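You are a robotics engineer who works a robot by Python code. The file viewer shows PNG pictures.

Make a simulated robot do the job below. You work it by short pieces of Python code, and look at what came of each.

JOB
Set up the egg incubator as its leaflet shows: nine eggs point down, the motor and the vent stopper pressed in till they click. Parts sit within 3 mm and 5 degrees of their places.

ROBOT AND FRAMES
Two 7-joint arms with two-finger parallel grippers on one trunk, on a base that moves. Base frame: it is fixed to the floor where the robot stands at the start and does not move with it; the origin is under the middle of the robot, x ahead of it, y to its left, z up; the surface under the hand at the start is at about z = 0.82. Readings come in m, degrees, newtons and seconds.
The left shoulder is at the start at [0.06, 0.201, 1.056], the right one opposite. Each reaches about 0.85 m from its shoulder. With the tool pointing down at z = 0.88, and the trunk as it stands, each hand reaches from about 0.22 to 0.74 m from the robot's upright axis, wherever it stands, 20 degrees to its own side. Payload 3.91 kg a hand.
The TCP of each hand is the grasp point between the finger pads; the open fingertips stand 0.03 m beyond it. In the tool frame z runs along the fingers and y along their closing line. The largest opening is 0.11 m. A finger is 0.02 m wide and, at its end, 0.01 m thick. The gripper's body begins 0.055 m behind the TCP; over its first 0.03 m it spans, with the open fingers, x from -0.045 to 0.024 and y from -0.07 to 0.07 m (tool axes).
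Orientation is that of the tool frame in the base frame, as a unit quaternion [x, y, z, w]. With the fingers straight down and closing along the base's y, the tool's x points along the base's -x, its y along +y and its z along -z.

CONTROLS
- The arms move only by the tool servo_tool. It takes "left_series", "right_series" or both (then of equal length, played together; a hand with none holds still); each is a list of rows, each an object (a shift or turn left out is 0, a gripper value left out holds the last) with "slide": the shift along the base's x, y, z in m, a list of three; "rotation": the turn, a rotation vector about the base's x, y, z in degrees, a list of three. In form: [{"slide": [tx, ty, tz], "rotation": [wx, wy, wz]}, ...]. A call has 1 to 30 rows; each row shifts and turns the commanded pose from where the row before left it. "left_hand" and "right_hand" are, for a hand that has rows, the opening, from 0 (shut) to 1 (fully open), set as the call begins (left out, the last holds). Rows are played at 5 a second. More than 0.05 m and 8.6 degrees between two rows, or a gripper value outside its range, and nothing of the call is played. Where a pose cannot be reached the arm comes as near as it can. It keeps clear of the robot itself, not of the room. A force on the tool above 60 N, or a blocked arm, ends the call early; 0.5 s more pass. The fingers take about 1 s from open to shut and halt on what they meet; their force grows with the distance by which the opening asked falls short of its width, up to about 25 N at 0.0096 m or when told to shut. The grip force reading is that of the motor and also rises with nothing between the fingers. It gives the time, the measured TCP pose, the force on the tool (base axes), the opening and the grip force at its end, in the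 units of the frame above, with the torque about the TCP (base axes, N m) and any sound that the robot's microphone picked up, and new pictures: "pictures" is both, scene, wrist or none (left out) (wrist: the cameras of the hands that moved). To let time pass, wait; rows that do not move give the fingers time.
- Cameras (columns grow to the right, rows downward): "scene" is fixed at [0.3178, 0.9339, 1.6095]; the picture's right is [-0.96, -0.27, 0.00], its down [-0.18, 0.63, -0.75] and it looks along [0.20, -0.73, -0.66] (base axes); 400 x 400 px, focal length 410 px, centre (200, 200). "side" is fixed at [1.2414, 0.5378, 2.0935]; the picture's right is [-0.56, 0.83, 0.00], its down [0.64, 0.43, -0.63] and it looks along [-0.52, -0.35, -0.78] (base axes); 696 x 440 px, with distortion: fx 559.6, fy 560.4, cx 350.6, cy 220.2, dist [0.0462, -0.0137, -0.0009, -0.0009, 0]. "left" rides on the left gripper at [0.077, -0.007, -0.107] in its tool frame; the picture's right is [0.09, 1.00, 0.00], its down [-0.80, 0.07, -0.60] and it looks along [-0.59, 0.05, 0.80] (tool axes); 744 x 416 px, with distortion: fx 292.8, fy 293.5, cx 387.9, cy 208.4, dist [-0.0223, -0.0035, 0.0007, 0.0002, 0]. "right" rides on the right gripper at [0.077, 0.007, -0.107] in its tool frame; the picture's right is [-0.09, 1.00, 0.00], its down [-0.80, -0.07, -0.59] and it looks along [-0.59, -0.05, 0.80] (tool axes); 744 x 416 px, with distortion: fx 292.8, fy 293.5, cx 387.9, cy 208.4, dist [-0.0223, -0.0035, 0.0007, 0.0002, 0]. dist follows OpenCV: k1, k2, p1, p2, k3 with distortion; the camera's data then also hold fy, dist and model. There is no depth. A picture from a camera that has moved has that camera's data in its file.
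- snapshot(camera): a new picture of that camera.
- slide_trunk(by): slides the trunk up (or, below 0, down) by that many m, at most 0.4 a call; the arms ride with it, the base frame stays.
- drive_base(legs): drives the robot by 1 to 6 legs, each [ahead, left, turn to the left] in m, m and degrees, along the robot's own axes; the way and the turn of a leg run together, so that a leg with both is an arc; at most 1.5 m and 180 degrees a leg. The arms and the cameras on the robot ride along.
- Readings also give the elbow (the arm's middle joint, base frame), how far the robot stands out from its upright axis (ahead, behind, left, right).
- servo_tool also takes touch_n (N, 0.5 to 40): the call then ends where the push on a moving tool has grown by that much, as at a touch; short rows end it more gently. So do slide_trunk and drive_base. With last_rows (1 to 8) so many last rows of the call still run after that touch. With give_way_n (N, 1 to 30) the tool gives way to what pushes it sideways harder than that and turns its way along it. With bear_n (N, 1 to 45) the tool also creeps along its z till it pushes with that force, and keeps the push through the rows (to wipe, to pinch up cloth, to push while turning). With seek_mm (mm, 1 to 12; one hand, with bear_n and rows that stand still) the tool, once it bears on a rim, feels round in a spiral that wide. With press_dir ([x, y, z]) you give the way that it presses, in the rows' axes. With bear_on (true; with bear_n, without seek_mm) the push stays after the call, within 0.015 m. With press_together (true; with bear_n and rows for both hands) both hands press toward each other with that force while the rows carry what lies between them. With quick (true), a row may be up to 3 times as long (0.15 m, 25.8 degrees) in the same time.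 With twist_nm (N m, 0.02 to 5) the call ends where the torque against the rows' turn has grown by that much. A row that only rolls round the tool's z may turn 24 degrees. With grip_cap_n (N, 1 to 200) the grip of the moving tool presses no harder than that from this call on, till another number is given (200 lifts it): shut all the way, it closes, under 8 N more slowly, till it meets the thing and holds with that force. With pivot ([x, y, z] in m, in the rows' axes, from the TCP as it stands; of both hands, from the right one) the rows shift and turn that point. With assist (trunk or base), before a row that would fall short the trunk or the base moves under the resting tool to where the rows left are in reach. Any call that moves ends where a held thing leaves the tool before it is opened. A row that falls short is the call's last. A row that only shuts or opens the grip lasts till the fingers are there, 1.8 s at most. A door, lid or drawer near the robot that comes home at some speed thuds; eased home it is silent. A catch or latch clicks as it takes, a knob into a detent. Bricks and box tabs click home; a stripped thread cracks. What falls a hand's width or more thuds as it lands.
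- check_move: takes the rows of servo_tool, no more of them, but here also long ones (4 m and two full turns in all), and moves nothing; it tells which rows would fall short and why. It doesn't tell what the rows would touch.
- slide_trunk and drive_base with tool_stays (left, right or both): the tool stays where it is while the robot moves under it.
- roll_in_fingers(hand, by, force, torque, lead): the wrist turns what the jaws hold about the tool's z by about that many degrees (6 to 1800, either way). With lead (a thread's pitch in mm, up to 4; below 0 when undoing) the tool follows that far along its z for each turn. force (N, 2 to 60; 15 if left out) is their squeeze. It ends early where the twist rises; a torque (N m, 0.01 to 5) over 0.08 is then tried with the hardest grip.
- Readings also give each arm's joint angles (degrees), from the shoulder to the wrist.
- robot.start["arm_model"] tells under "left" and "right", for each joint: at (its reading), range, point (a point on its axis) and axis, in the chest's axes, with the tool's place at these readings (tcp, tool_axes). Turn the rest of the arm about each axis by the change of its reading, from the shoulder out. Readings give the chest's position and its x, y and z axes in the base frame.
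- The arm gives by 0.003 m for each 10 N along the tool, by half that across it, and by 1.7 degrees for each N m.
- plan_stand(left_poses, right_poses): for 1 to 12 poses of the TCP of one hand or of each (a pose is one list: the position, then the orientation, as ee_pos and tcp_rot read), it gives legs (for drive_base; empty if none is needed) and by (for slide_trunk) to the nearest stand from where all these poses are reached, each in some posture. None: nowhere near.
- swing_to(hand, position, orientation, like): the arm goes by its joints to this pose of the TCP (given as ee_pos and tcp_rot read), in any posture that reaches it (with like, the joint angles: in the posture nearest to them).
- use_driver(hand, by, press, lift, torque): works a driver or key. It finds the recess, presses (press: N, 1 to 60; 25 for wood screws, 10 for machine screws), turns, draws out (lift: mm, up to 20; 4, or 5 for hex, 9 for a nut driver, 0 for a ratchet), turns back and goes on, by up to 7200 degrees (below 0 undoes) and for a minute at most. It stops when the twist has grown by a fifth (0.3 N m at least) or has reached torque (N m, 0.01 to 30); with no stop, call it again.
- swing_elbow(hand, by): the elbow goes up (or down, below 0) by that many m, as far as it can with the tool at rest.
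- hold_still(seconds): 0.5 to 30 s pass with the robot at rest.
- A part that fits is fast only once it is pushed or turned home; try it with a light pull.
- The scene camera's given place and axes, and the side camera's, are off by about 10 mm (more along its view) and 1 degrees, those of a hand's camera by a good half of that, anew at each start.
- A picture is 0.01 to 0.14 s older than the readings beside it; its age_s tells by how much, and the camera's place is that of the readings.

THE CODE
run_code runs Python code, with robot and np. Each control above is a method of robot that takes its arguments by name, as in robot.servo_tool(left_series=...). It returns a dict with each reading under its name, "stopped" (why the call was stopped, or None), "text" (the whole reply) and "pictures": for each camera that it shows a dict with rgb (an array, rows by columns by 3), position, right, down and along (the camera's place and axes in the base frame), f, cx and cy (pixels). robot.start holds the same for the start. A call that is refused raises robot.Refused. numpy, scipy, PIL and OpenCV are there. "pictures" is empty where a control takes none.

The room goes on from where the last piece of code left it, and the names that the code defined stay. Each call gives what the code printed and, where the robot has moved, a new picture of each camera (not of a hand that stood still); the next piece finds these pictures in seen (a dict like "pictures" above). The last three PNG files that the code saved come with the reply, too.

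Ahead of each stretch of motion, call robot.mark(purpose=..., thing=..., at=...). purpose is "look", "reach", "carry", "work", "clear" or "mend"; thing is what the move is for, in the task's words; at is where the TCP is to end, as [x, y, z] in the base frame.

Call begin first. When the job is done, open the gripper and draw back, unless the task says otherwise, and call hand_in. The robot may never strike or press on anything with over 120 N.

Request:
begin()

```text
The code runs in /workdir/runs/start0.
time_s: 0.0
left_ee_pos: [0.441, 0.06, 1.0963]
left_tcp_rot: [-0.001, 1.0, 0.0, 0.0]
left_wrist_force: [0.3, -0.2, -0.1]
left_ft_torque: [0.0, -0.03, -0.05]
left_opening: 0.11
left_grip_force: 0.0
left_joint angles: [-31.7, 26.3, -2.7, 86.3, -16.6, 78.0, 34.2]
left_elbow: [0.1847, 0.2307, 1.3686]
right_ee_pos: [0.3782, -0.2354, 1.1586]
right_tcp_rot: [0.001, 1.0, 0.0, 0.0]
right_wrist_force: [-0.1, 0.2, 0.4]
right_ft_torque: [0.02, -0.03, 0.02]
right_opening: 0.1098
right_grip_force: 0.0
right_joint angles: [2.9, 2.7, 16.8, 94.3, -20.2, 88.1, 15.5]
right_elbow: [0.0759, -0.3181, 1.372]
trunk travel left (down, up): [-0.5, 0.09]
robot x, y, heading: [0.0007, 0.0021, 0.0]
stands out: [0.494, 0.287, 0.301, 0.388]
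chest position: [0.002, -0.0001, 1.056]
chest axes: [[1.0, 0.0, -0.0015], [0.0, 1.0, 0.0004], [0.0015, -0.0004, 1.0]]
at 0 s; pictures: scene, right, left, side
```

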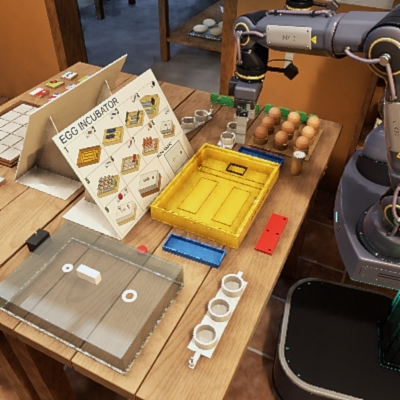

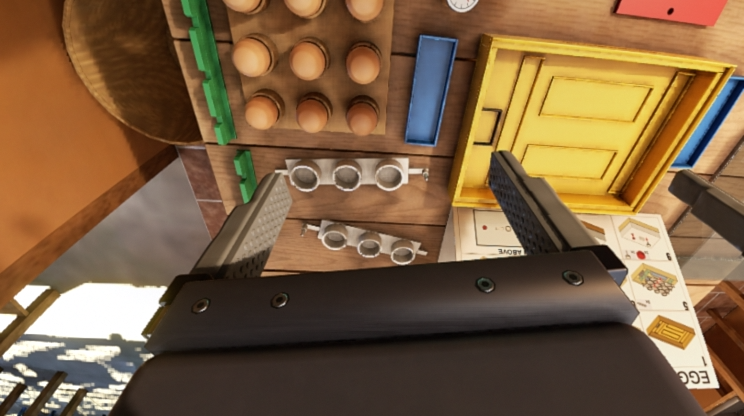

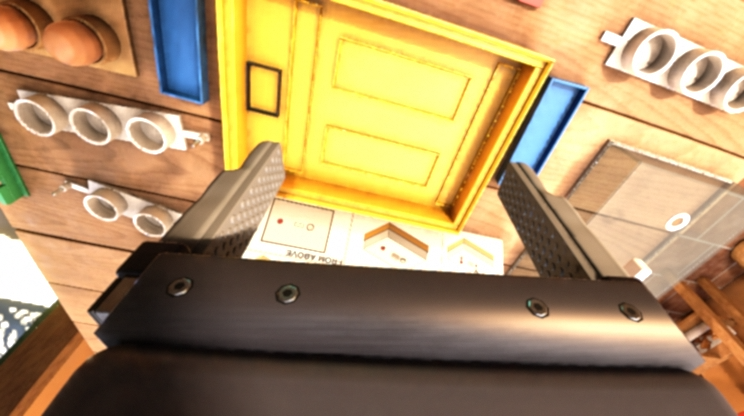

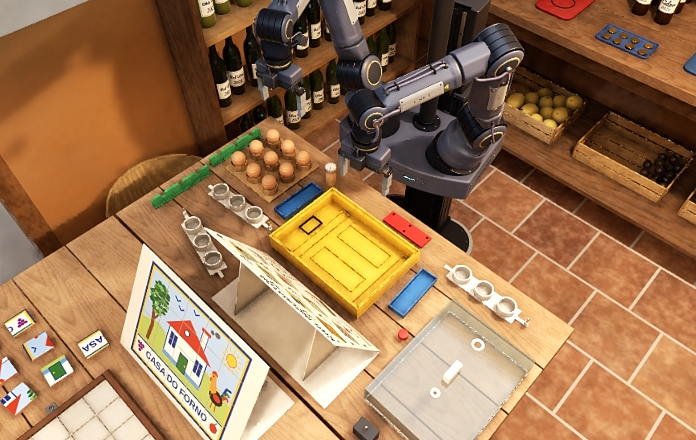

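```python
from PIL import Image
import cv2, os
print(os.getcwd())
print(robot.start.keys())
P=robot.start['pictures']
for k,v in P.items():
    print(k,{a:b for a,b in v.items() if a!='rgb'}, v['rgb'].shape)
def crop(img,box,s,name,interp=Image.LANCZOS):
    im=Image.fromarray(np.asarray(img).astype(np.uint8)).crop(box)
    im=im.resize((int(im.width*s),int(im.height*s)),interp); im.save(name); return im
crop(P['scene']['rgb'],(40,60,210,250),6,'a.png')
crop(P['right']['rgb'],(440,190,744,416),4,'b.png')
crop(P['side']['rgb'],(140,110,560,440),3,'c.png')
print(robot.start['arm_model'])
```

```text
/workdir/runs/start0
dict_keys(['stopped', 'text', 'time_s', 'left_ee_pos', 'left_tcp_rot', 'left_wrist_force', 'left_ft_torque', 'left_opening', 'left_grip_force', 'left_joint angles', 'left_elbow', 'right_ee_pos', 'right_tcp_rot', 'right_wrist_force', 'right_ft_torque', 'right_opening', 'right_grip_force', 'right_joint angles', 'right_elbow', 'trunk travel left (down, up)', 'robot x, y, heading', 'stands out', 'chest position', 'chest axes', 'pictures', 'arm_model'])
scene {'position': array([0.3178, 0.9339, 1.6095]), 'right': array([-0.9633, -0.2686,  0.    ]), 'down': array([-0.1766,  0.6334, -0.7534]), 'along': array([ 0.2023, -0.7257, -0.6576]), 'f': 410.3, 'cx': 200.0, 'cy': 200.0, 'age_s': 0.103} (400, 400, 3)
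right {'position': array([ 0.3003, -0.228 ,  1.2645]), 'right': array([8.910e-02, 9.961e-01, 2.000e-04]), 'down': array([ 0.8003, -0.0716,  0.5954]), 'along': array([ 0.593 , -0.0529, -0.8035]), 'f': 292.8, 'cx': 387.9, 'cy': 208.4, 'fy': 293.5, 'dist': array([-0.0223, -0.0035,  0.0007,  0.0002,  0.    ]), 'model': 'radial', 'age_s': 0.038} (416, 744, 3)
left {'position': array([0.3639, 0.0528, 1.2051]), 'right': array([-0.0882,  0.9961,  0.0012]), 'down': array([0.8017, 0.0702, 0.5936]), 'along': array([ 0.5912,  0.0533, -0.8048]), 'f': 292.8, 'cx': 387.9, 'cy': 208.4, 'fy': 293.5, 'dist': array([-0.0223, -0.0035,  0.0007,  0.0002,  0.    ]), 'model': 'radial', 'age_s': 0.048} (416, 744, 3)
side {'position': array([1.2414, 0.5378, 2.0935]), 'right': array([-0.5561,  0.8311,  0.    ]), 'down': array([ 0.6445,  0.4312, -0.6314]), 'along': array([-0.5248, -0.3511, -0.7755]), 'f': 559.6, 'cx': 350.6, 'cy': 220.2, 'fy': 560.4, 'dist': array([ 0.0462, -0.0137, -0.0009, -0.0009,  0.    ]), 'model': 'radial', 'age_s': 0.097} (440, 696, 3)
{'left': {'at': [-31.73, 26.3, -2.72, 86.27, -16.6, 77.99, 34.16], 'range': [[-129.0, 129.0], [-84.0, 118.0], [-147.0, 147.0], [2.0, 152.0], [-164.0, 164.0], [-115.0, 115.0], [-172.0, 172.0]], 'point': [[0.0587, 0.1466, -0.1509], [0.0584, 0.2019, 0.0002], [0.0965, 0.2109, 0.0938], [0.1854, 0.2319, 0.312], [0.2662, 0.1771, 0.2915], [0.438, 0.0605, 0.2477], [0.4381, 0.0605, 0.1777]], 'axis': [[-0.0014, 0.3433, 0.9392], [0.5263, 0.7989, -0.2912], [-0.3755, -0.0889, -0.9226], [0.4895, 0.8262, -0.2789], [-0.8098, 0.5494, 0.2062], [0.5616, 0.8274, 0.0007], [-0.0019, 0.0005, 1.0]], 'slides': [False, False, False, False, False, False, False], 'tcp': [0.4384, 0.0604, 0.0427], 'tool_axes': [[-1.0, 0.0, -0.0019], [0.0, 1.0, -0.0005], [0.0019, -0.0005, -1.0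]]}, 'right': {'at': [2.93, 2.68, 16.78, 94.32, -20.25, 88.15, 15.5], 'range': [[-129.0, 129.0], [-84.0, 118.0], [-147.0, 147.0], [2.0, 152.0], [-164.0, 164.0], [-115.0, 115.0], [-172.0, 172.0]], 'point': [[0.0587, -0.1458, -0.1508], [0.0584, -0.2009, 0.0004], [0.063, -0.2359, 0.0955], [0.0738, -0.3173, 0.3174], [0.17, -0.2908, 0.3144], [0.3744, -0.2345, 0.3082], [0.3747, -0.2345, 0.2382]], 'axis': [[0.0014, 0.3425, -0.9395], [0.0507, 0.9383, 0.3421], [0.0454, -0.3444, 0.9378], [-0.2395, 0.9076, 0.3449], [0.9637, 0.2654, -0.0294], [-0.2656, 0.9641, -0.0012], [0.0031, -0.0003, -1.0]], 'slides': [False, False, False, False, False, False, False], 'tcp': [0.3751, -0.2346, 0.1032], 'tool_axes': [[-1.0, 0.0018, -0.0031], [0.0018, 1.0, -0.0003], [0.0031, -0.0003, -1.0]]}}
at 0 s; pictures: a.png, b.png, c.png
```

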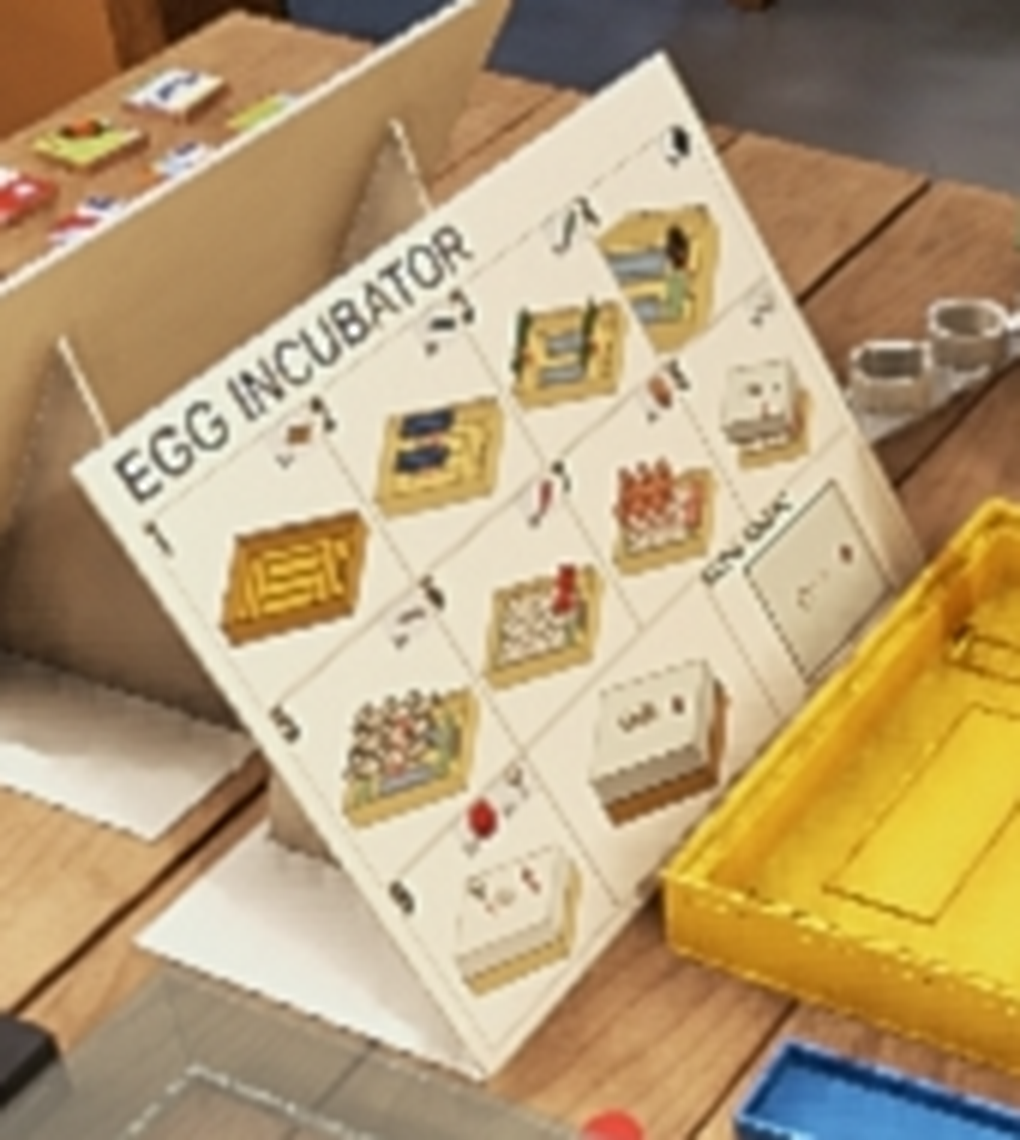

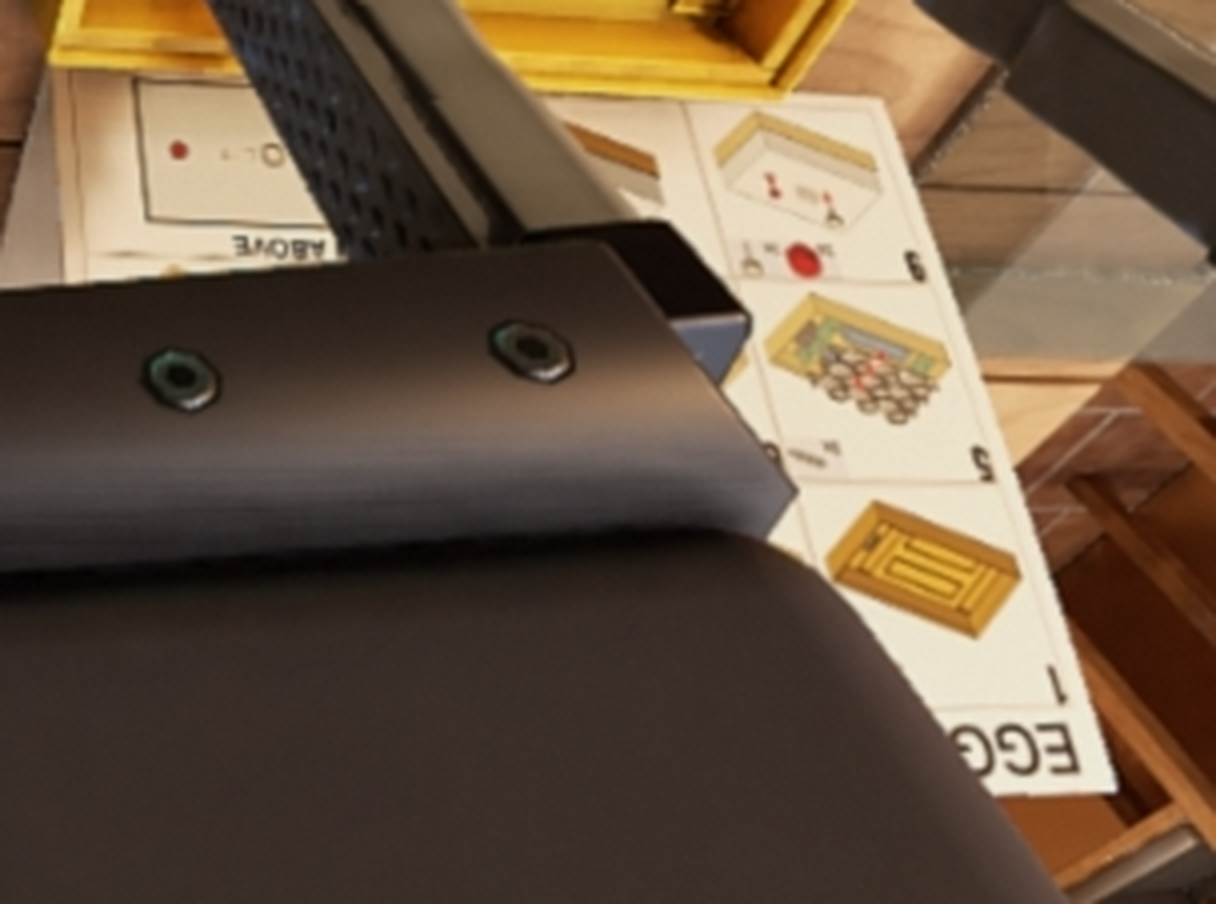

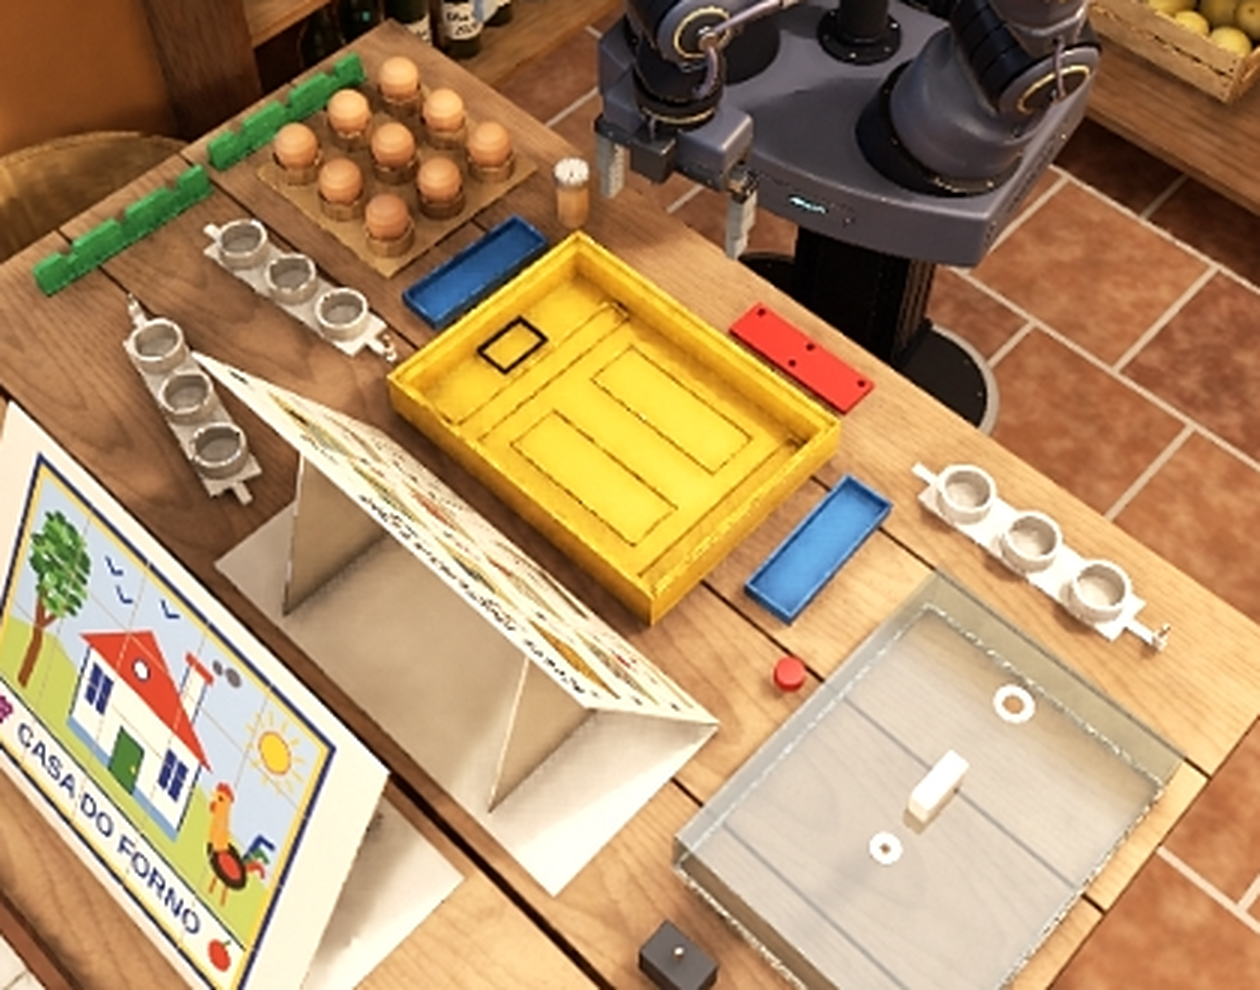

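```python
from scipy.spatial.transform import Rotation as Rot
from scipy.optimize import least_squares
np.set_printoptions(precision=4,suppress=True,linewidth=150)
def Kd(c):
    K=np.array([[c['f'],0,c['cx']],[0,c.get('fy',c['f']),c['cy']],[0,0,1.]])
    return K,np.array(c.get('dist',np.zeros(5)),float)
def Rc(c):
    M=np.array([c['right'],c['down'],c['along']],float)
    u,s,vt=np.linalg.svd(M); return u@vt
def ray(c,uv):
    K,d=Kd(c)
    p=cv2.undistortPoints(np.array(uv,float).reshape(-1,1,2),K,d).reshape(-1,2)
    v=np.c_[p,np.ones(len(p))]@Rc(c)
    return v/np.linalg.norm(v,axis=1)[:,None]
def onz(c,uv,z):
    v=ray(c,uv); o=np.array(c['position'])
    t=(z-o[2])/v[:,2]
    r=o+v*t[:,None]
    return r[0] if len(r)==1 else r
def proj(c,X):
    K,d=Kd(c); X=np.array(X,float).reshape(-1,3)
    Y=(X-np.array(c['position']))@Rc(c).T
    p,_=cv2.projectPoints(Y,np.zeros(3),np.zeros(3),K,d)
    return p.reshape(-1,2)
def tri(obs):
    A=np.zeros((3,3));b=np.zeros(3)
    for c,uv in obs:
        v=ray(c,uv)[0];M=np.eye(3)-np.outer(v,v);A+=M;b+=M@np.array(c['position'])
    X=np.linalg.solve(A,b)
    return X,[np.round(proj(c,X)[0]-np.array(uv),1).tolist() for c,uv in obs]
def ortho(c,z,x0,x1,y0,y1,res=0.001,name=None,grid=0.05):
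    # image: up = +x, left = +y
    xs=np.arange(x1,x0,-res); ys=np.arange(y1,y0,-res)
    X,Y=np.meshgrid(xs,ys,indexing='ij')
    Pt=np.c_[X.ravel(),Y.ravel(),np.full(X.size,z)]
    uv=proj(c,Pt).reshape(len(xs),len(ys),2).astype(np.float32)
    dep=((Pt-np.array(c['position']))@Rc(c)[2]).reshape(len(xs),len(ys))
    im=cv2.remap(np.ascontiguousarray(c['rgb']).astype(np.uint8),uv[...,0],uv[...,1],cv2.INTER_CUBIC)
    im[dep<0.02]=0
    if grid:
        for g in np.arange(np.ceil(x0/grid)*grid,x1,grid):
            r=int(round((x1-g)/res)); cv2.line(im,(0,r),(12,r),(0,255,255),1); cv2.putText(im,'%.2f'%g,(14,r+4),0,0.4,(0,255,255),1)
            for h in np.arange(np.ceil(y0/grid)*grid,y1,grid):
                q=int(round((y1-h)/res)); cv2.drawMarker(im,(q,r),(0,255,255),cv2.MARKER_CROSS,5,1)
        for h in np.arange(np.ceil(y0/grid)*grid,y1,grid):
            q=int(round((y1-h)/res)); cv2.putText(im,'%.2f'%h,(q-14,12),0,0.4,(0,255,255),1)
    if name: Image.fromarray(im).save(name)
    return im
P0=P
ortho(P['side'],0.82,0.2,1.0,-0.6,0.7,0.001,'a.png')
ortho(P['scene'],0.82,0.2,1.0,-0.6,0.7,0.001,'b.png')
ortho(P['right'],0.82,0.2,1.0,-0.6,0.7,0.001,'c.png')
for n,a,b in [('leaf TL',(52.5,138),(140+590/3,110+708/3)),('leaf TR',(150.7,68.3),(140+190/3,110+350/3)),('leaf BL',(121,239.5),(140+718/3,110+722/3))]:
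    print(n,tri([(P['scene'],a),(P['side'],b)]))
```

```text
leaf TL (array([0.852 , 0.2486, 1.1041]), [[2.9, -2.6], [1.5, 4.5]])
leaf TR (array([ 0.7754, -0.1712,  1.102 ]), [[1.2, -1.4], [0.3, 2.4]])
leaf BL (array([0.7039, 0.2689, 0.8394]), [[4.7, -4.6], [2.6, 6.7]])
at 0 s; pictures: a.png, b.png, c.png
```

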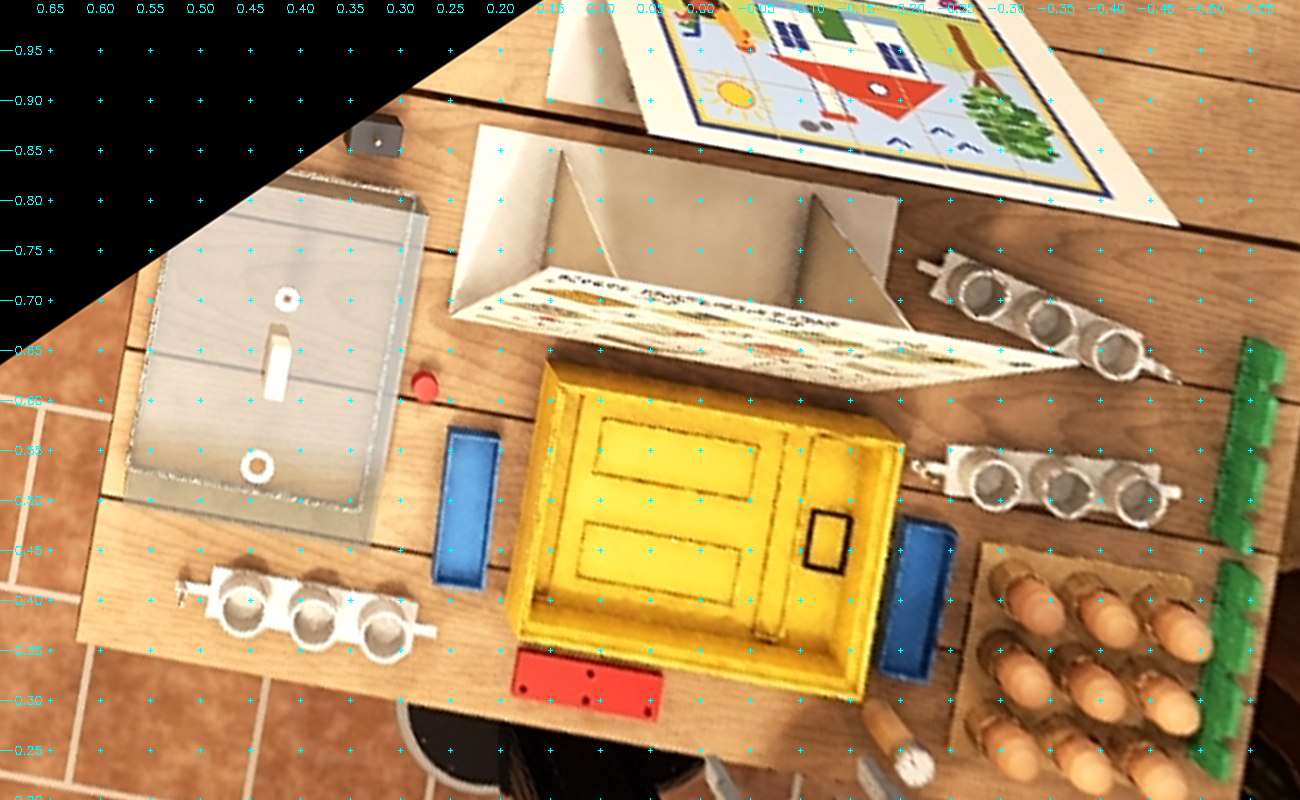

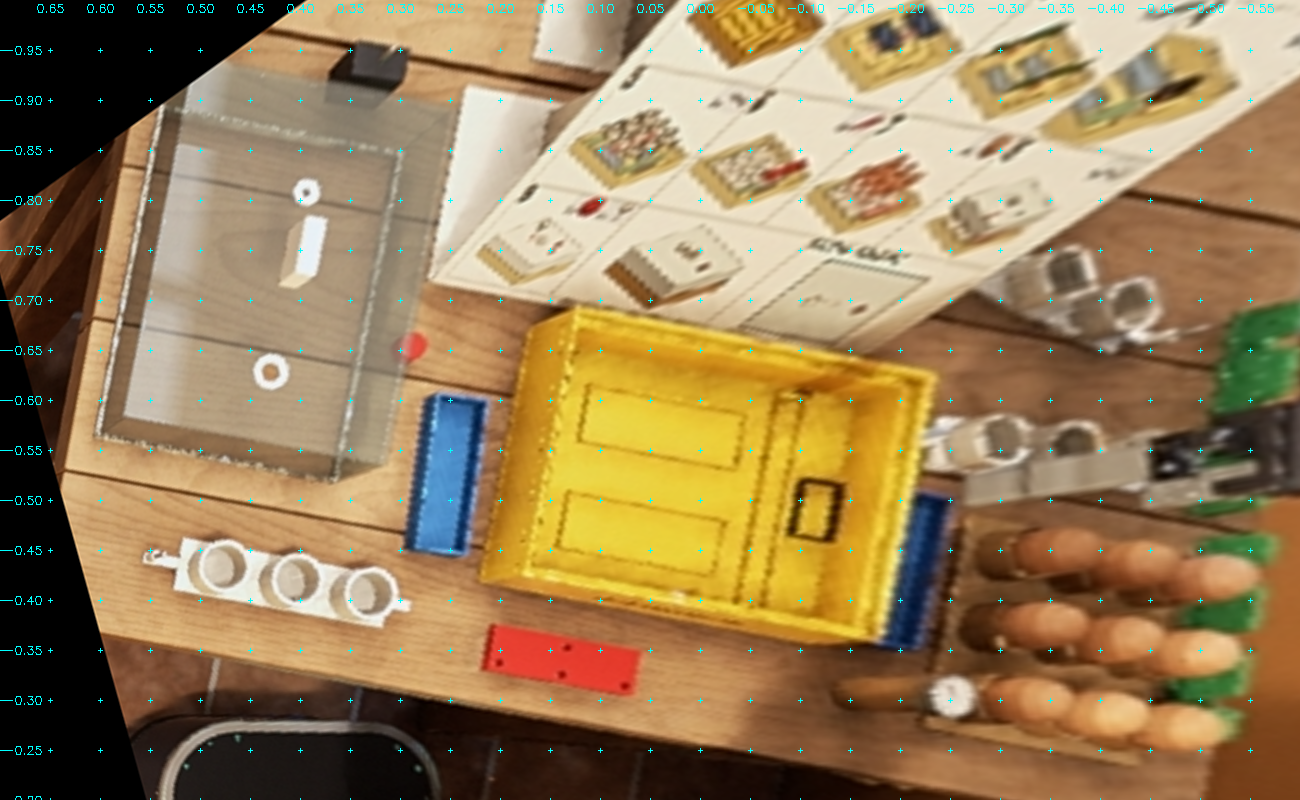

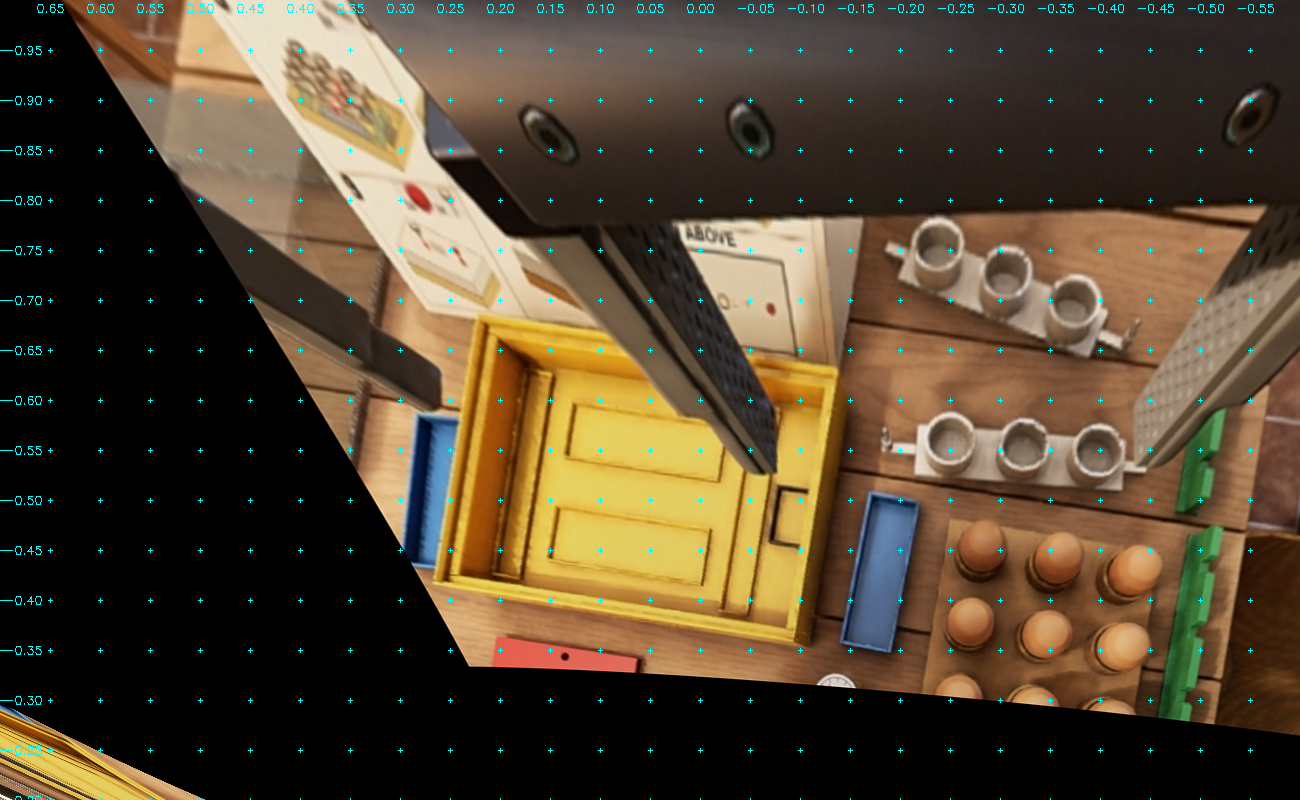

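```python
import pickle, time
S={k:v for k,v in robot.start.items()}
LOG=[]   # all hand pictures with poses
R0=Rot.from_matrix([[-1,0,0],[0,1,0],[0,0,-1]])
def ori(yaw=0,tilt=0,roll=0):
    return Rot.from_euler('z',yaw,degrees=True)*Rot.from_euler('y',-tilt,degrees=True)*Rot.from_euler('x',roll,degrees=True)*R0
def pose(h):
    return np.array(S[h+'_ee_pos'],float),Rot.from_quat(S[h+'_tcp_rot'])
def upd(r):
    for k,v in r.items():
        if k!='pictures': S[k]=v
    return r
def rows_for(p,R,wps,v=0.04,w=7.5,ease=True):
    # wps: list of (pos,Rot); piecewise path, resampled with eased ends
    pts=[(np.array(p,float),R)]+[(np.array(a,float),b) for a,b in wps]
    seg=[max(np.linalg.norm(pts[i+1][0]-pts[i][0])/v,np.degrees((pts[i+1][1]*pts[i][1].inv()).magnitude())/w,1e-6) for i in range(len(pts)-1)]
    rows=[];cp,cR=pts[0]
    for i,s in enumerate(seg):
        n=max(1,int(np.ceil(s-1e-3)))
        dp=(pts[i+1][0]-pts[i][0])/n; dr=np.degrees((pts[i+1][1]*pts[i][1].inv()).as_rotvec())/n
        rows+=[{'slide':[float(x) for x in dp],'rotation':[float(x) for x in dr]} for _ in range(n)]
    return rows
def brief(r,h):
    p,R=pose(h); z=R.apply([0,0,1]); x=R.apply([1,0,0])
    print(h,'t=%.1f'%S['time_s'],'pos',p,'yaw %.1f'%np.degrees(np.arctan2(-x[1],-x[0])),'z',z,'F',S[h+'_wrist_force'],'T',S[h+'_ft_torque'],'open',S[h+'_opening'],'gf',S[h+'_grip_force'],'stop',r.get('stopped'))
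    extra=[l for l in r['text'].split('\n') if not any(l.startswith(k) for k in ['time_s','left_','right_','trunk','robot x','stands','chest'])]
    if extra: print('   ',extra)
def go(h,wps,hand=None,v=0.04,w=7.5,pad=0,quiet=False,**kw):
    p,R=pose(h)
    rows=rows_for(p,R,wps,v,w)+[{'slide':[0,0,0]}]*pad
    a={}
    if hand is not None: a[h+'_hand']=float(hand)
    r=None
    for i in range(0,len(rows),30):
        a[h+'_series']=rows[i:i+30]
        r=upd(robot.servo_tool(**a,**kw))
        if r.get('stopped'): break
    if not quiet: brief(r,h)
    return r
def chk(h,wps,v=0.04,w=7.5):
    p,R=pose(h)
    rows=rows_for(p,R,wps,v,w)
    if len(rows)>30: rows=rows_for(p,R,wps,4,720)
    r=robot.check_move(**{h+'_series':rows}); print(r['text'])
def snap(cam,tag=None):
    r=robot.snapshot(cam); c=dict(r['pictures'][cam]); c['cam']=cam
    if cam in('left','right'): c['tcp']=pose(cam)
    if tag: IM[tag]=c
    return c
IM={}
for k in P0:
    c=dict(P0[k]); c['cam']=k
    if k in('left','right'): c['tcp']=pose(k)
    IM[k[0:2]+'0']=c
print(IM.keys())
CAMT={'left':(np.array([0.077,-0.007,-0.107]),None),'right':(np.array([0.077,0.007,-0.107]),None)}
for h in ['left','right']:
    p,R=pose(h); c=P0[h]
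    CAMT[h]=(R.inv().apply(c['position']-p),Rc(c)@R.as_matrix())
    print(CAMT[h])
def vcam(h,p,R):
    c=dict(P0[h]); M=CAMT[h][1]@R.as_matrix().T
    c['position']=np.array(p)+R.apply(CAMT[h][0]); c['right'],c['down'],c['along']=M; return c
LF=np.array([[0.845,0.25,1.10],[0.77,-0.17,1.10],[0.63,-0.145,0.822],[0.705,0.275,0.822]])
def simview(h,p,R,name):
    c=vcam(h,p,R); uv=proj(c,LF)
    src=np.float32([(52.5,138),(150.7,68.3),(197,166),(121,239.5)])
    H=cv2.getPerspectiveTransform(src,np.float32(uv))
    im=cv2.warpPerspective(P0['scene']['rgb'],H,(744,416))
    m=np.zeros((416,744),np.uint8)
    cv2.fillPoly(m,[np.int32([(275,140),(285,180),(245,255),(540,275),(497,185),(515,160),(610,275),(700,340),(700,416),(50,416),(120,260),(240,165)])],1)
    im[m>0]=60; Image.fromarray(im).save(name); print(uv)
simview('left',[0.63,0.075,1.09],ori(-10,42),'a.png')
simview('left',[0.63,0.075,1.13],ori(-10,42),'b.png')
chk('left',[([0.63,0.075,1.11],ori(-10,42))])
```

```text
dict_keys(['sc0', 'ri0', 'le0', 'si0'])
(array([ 0.0771, -0.007 , -0.1088]), array([[ 0.0862,  0.9963, -0.0012],
       [-0.8018,  0.0686, -0.5936],
       [-0.5913,  0.0521,  0.8048]]))
(array([ 0.0779,  0.0072, -0.1059]), array([[-0.0871,  0.9962, -0.0002],
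       [-0.8004, -0.07  , -0.5954],
       [-0.5931, -0.0517,  0.8035]]))
[[ 566.4641  261.1659]
 [ 166.0323  236.2736]
 [ 132.5579 -133.8833]
 [ 646.8502  -73.989 ]]
[[ 564.2068  225.1879]
 [ 173.8253  198.4066]
 [ 147.5403 -164.3997]
 [ 638.5405 -105.8421]]
every row is in reach
at 0 s; pictures: scene, side, a.png, b.png
```

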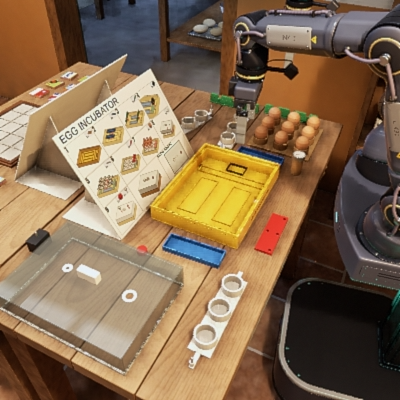

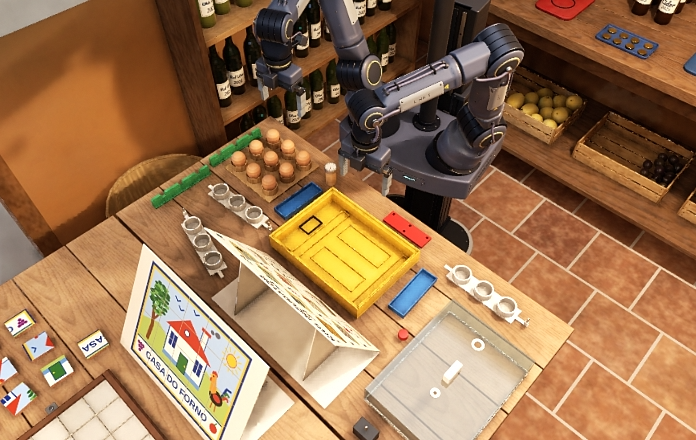

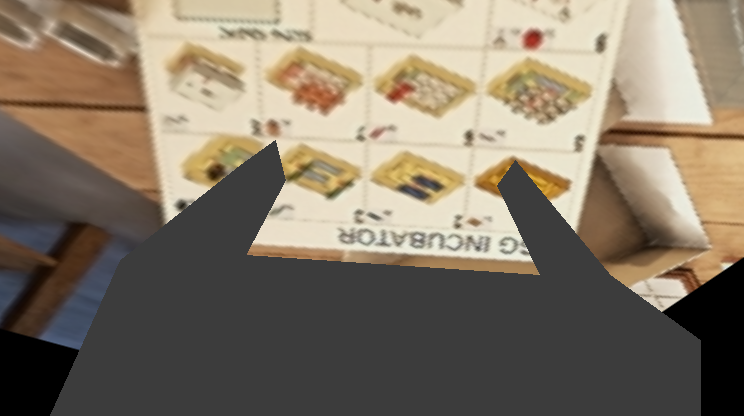

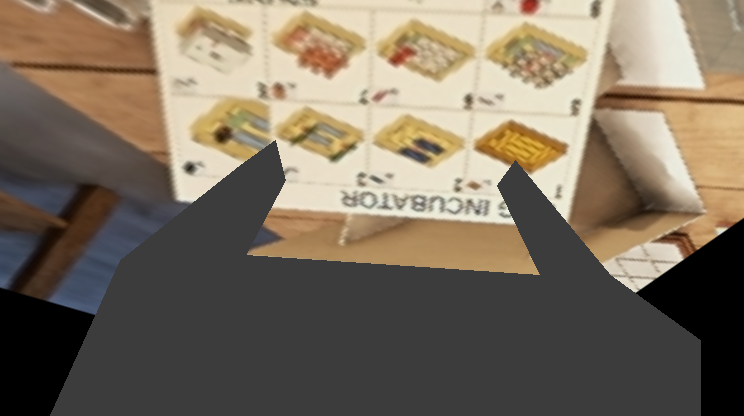

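```python
robot.mark(purpose='look',thing='leaflet',at=[0.635,0.07,1.03])
r=go('left',[([0.635,0.07,1.03],ori(-10,42))])
c=snap('left','L1')
def up(c,box,s,name):
    im=Image.fromarray(c['rgb']).crop(box).rotate(180); im=im.resize((int(im.width*s),int(im.height*s)),Image.LANCZOS); im.save(name)
up(c,(80,0,680,270),2.5,'a.png')
print(r['text'])
```

```text
left t=1.7 pos [0.6361 0.07   1.0314] yaw -10.0 z [ 0.654  -0.1177 -0.7473] F [-0.2, 0.8, -1.2] T [-0.01, -0.02, 0.02] open 0.11 gf 0.1 stop None
    ["left joints allow a turn about the tool's z of: [220.0, -220.0]"]
Traceback (most recent call last):
  File "code4", line 4, in <module>
    c=snap('left','L1')
  File "code3", line 47, in snap
    r=robot.snapshot(cam); c=dict(r['pictures'][cam]); c['cam']=cam
TypeError: Robot.__getattr__.<locals>.call() takes 0 positional arguments but 1 was given
at 2 s; pictures: scene, left, side
```

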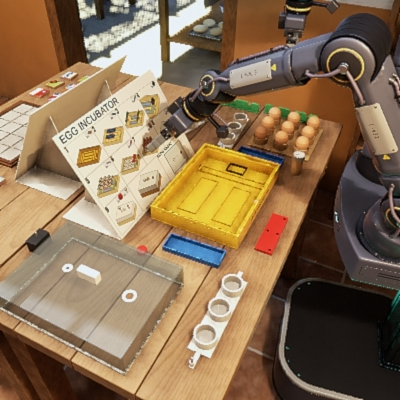

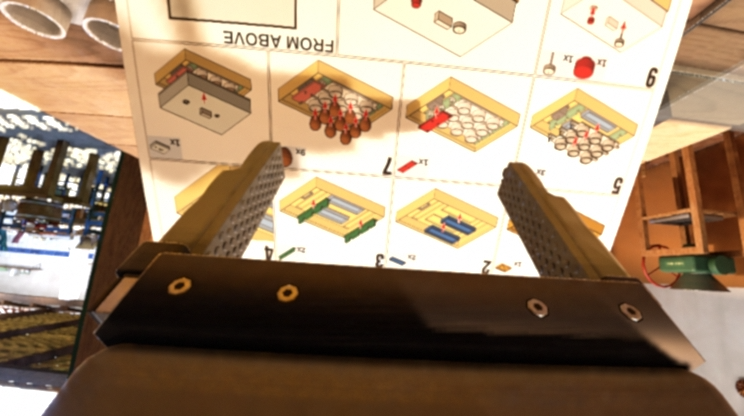

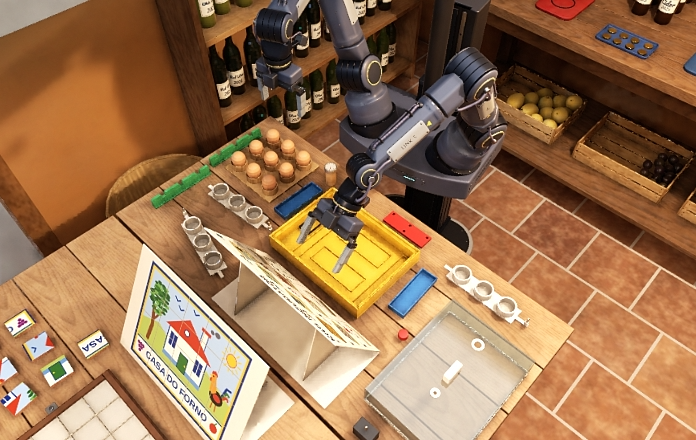

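```python
def snap(cam,tag=None):
    r=robot.snapshot(camera=cam); c=dict(r['pictures'][cam]); c['cam']=cam
    if cam in('left','right'): c['tcp']=pose(cam)
    if tag: IM[tag]=c
    return c
def up(c,box,s,name):
    im=Image.fromarray(c['rgb']).crop(box).rotate(180); im=im.resize((int(im.width*s),int(im.height*s)),Image.LANCZOS); im.save(name)
c=snap('left','L1')
print({a:b for a,b in c.items() if a!='rgb'}, seen['left']['position'])
up(c,(390,0,690,200),5,'a.png')
up(c,(130,0,410,190),5,'b.png')
up(c,(260,160,520,280),5,'c.png')
```

```text
{'position': array([0.5072, 0.0846, 1.0609]), 'right': array([ 0.1116,  0.9919, -0.0596]), 'down': array([0.2134, 0.0347, 0.9763]), 'along': array([ 0.9706, -0.1217, -0.2078]), 'f': 292.8, 'cx': 387.9, 'cy': 208.4, 'fy': 293.5, 'dist': array([-0.0223, -0.0035,  0.0007,  0.0002,  0.    ]), 'model': 'radial', 'age_s': 0.045, 'cam': 'left', 'tcp': (array([0.6361, 0.07  , 1.0314]), Rotation.from_matrix(array([[-0.7359,  0.1754,  0.654 ],
                            [ 0.1301,  0.9845, -0.1177],
                            [-0.6645, -0.0015, -0.7473]])))} [0.5072 0.0846 1.0609]
at 2 s; pictures: a.png, b.png, c.png
```

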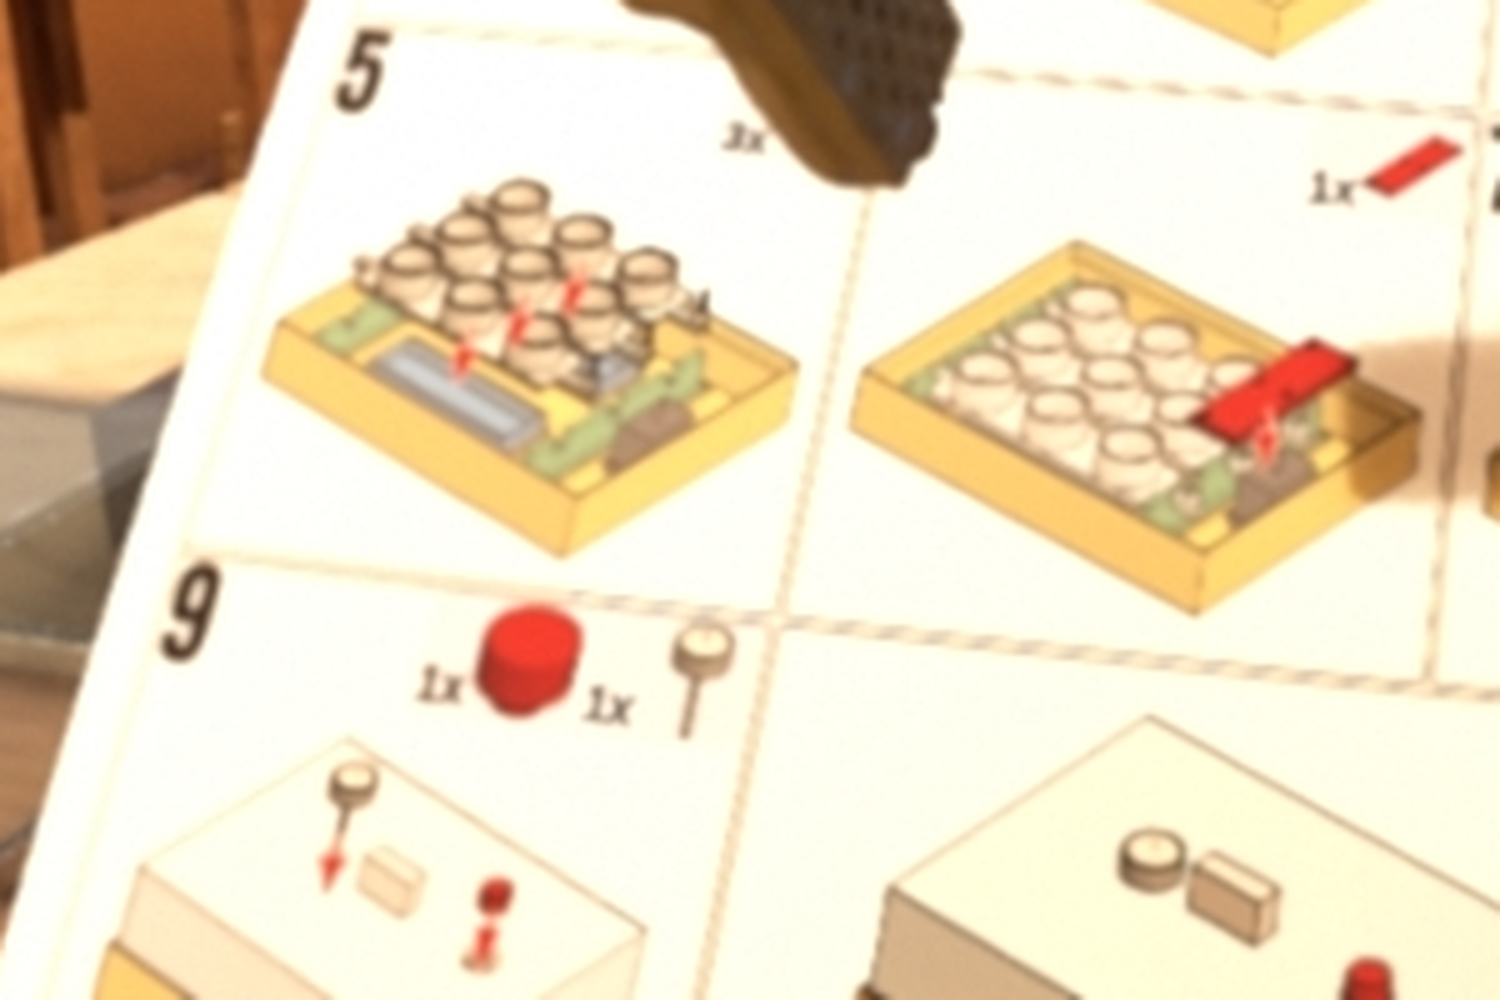

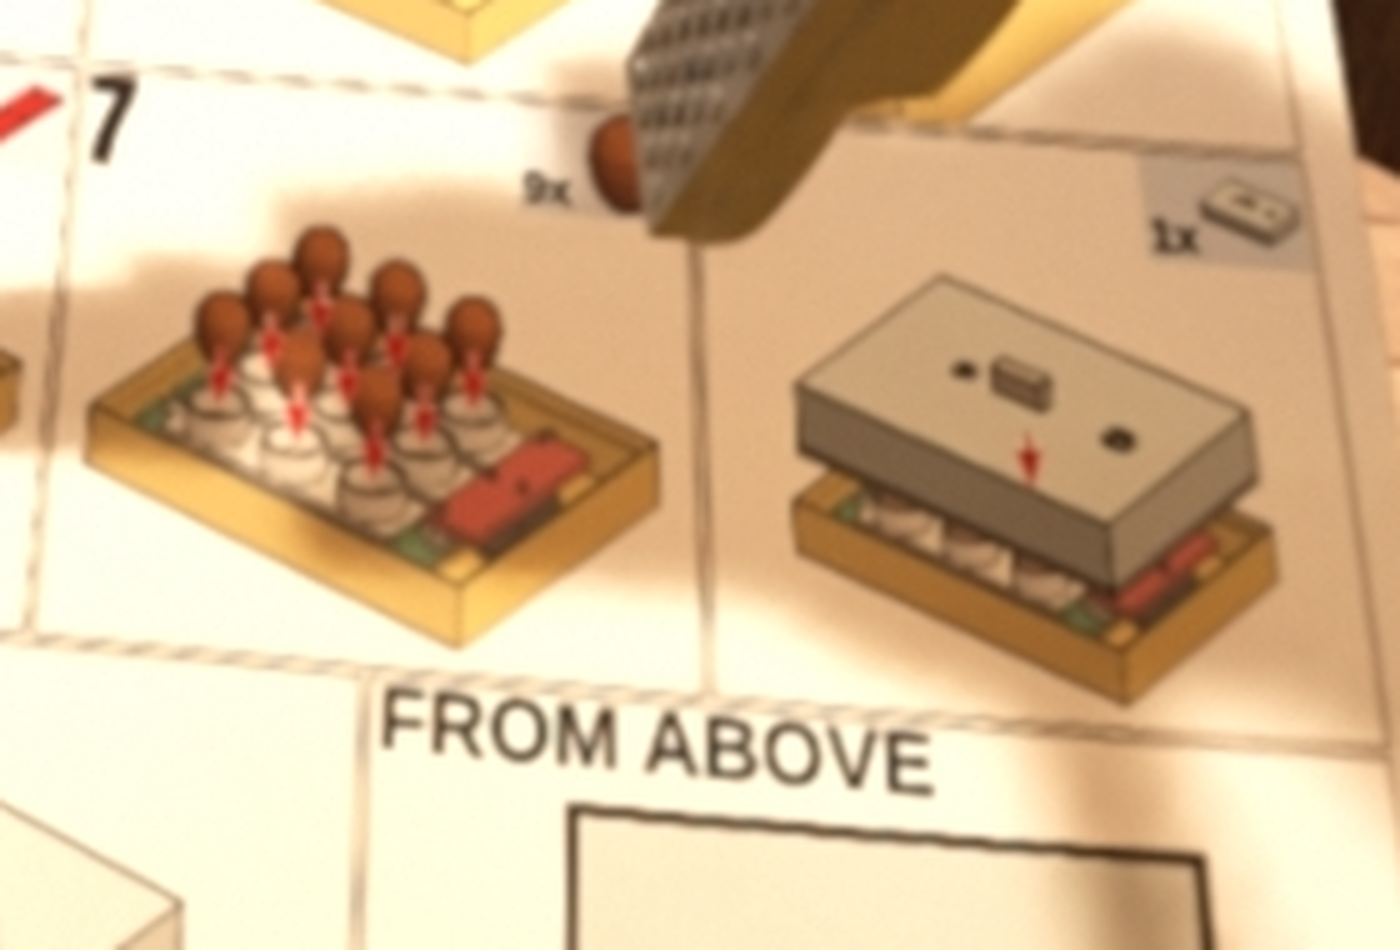

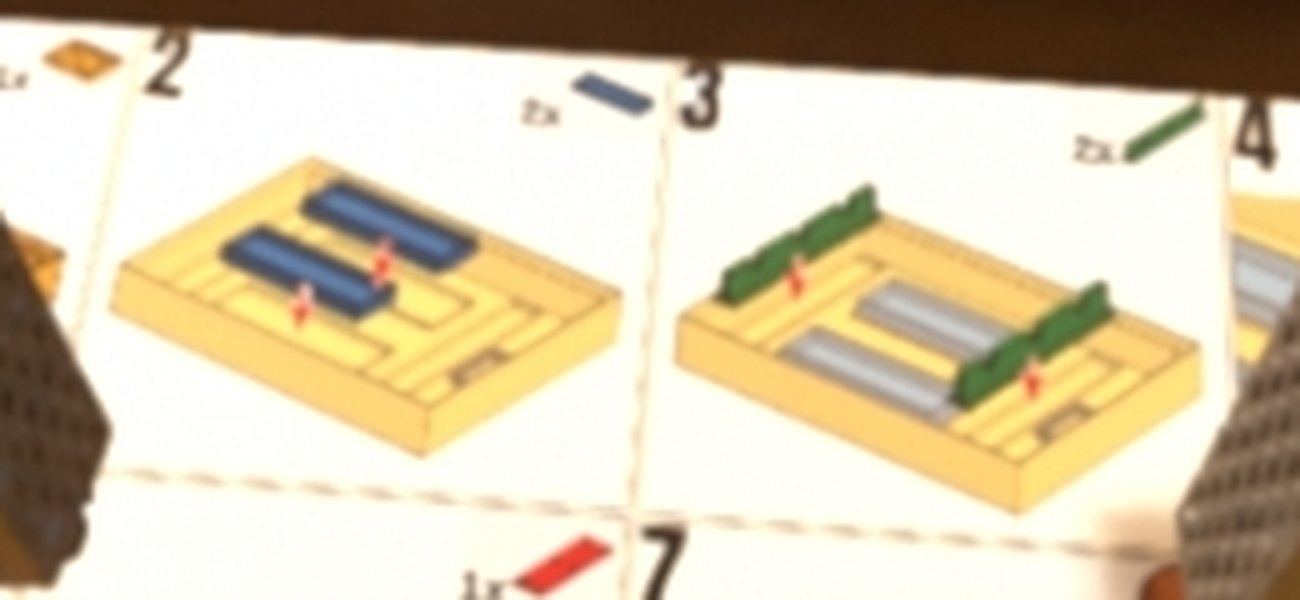

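```python
n=np.cross(LF[1]-LF[0],LF[3]-LF[0]); n/=np.linalg.norm(n); n*=-np.sign(n[0])
def onplane(c,uv,p0,n):
    v=ray(c,uv); o=c['position']; t=((p0-o)@n)/(v@n); return o+v*t[:,None]
X4=onplane(IM['L1'],[(222,205)],LF[0],n)[0]; print(n,X4)
R=ori(-14,42)
c=vcam('left',[0,0,0],R)
v=ray(c,[(385,130)])[0]
p=X4-0.205*v-c['position']; print(p, (p+R.apply([0,0,0.03])-LF[0])@n)
chk('left',[(p,R)])
robot.mark(purpose='look',thing='leaflet',at=p.tolist())
r=go('left',[(p,R)])
c=snap('left','L2')
up(c,(240,0,560,260),5,'a.png')
```

```text
[-0.8764  0.1565  0.4554] [ 0.7389 -0.0919  1.0134]
[ 0.688  -0.0768  1.0759] 0.04755115748408542
every row is in reach
left t=3.9 pos [ 0.6878 -0.0771  1.0765] yaw -13.6 z [ 0.6547 -0.1611 -0.7385] F [-0.4, 0.0, -0.5] T [0.01, 0.0, -0.01] open 0.11 gf 0.1 stop None
    ["left joints allow a turn about the tool's z of: [210.0, -180.0]"]
at 4 s; pictures: scene, left, side, a.png
```

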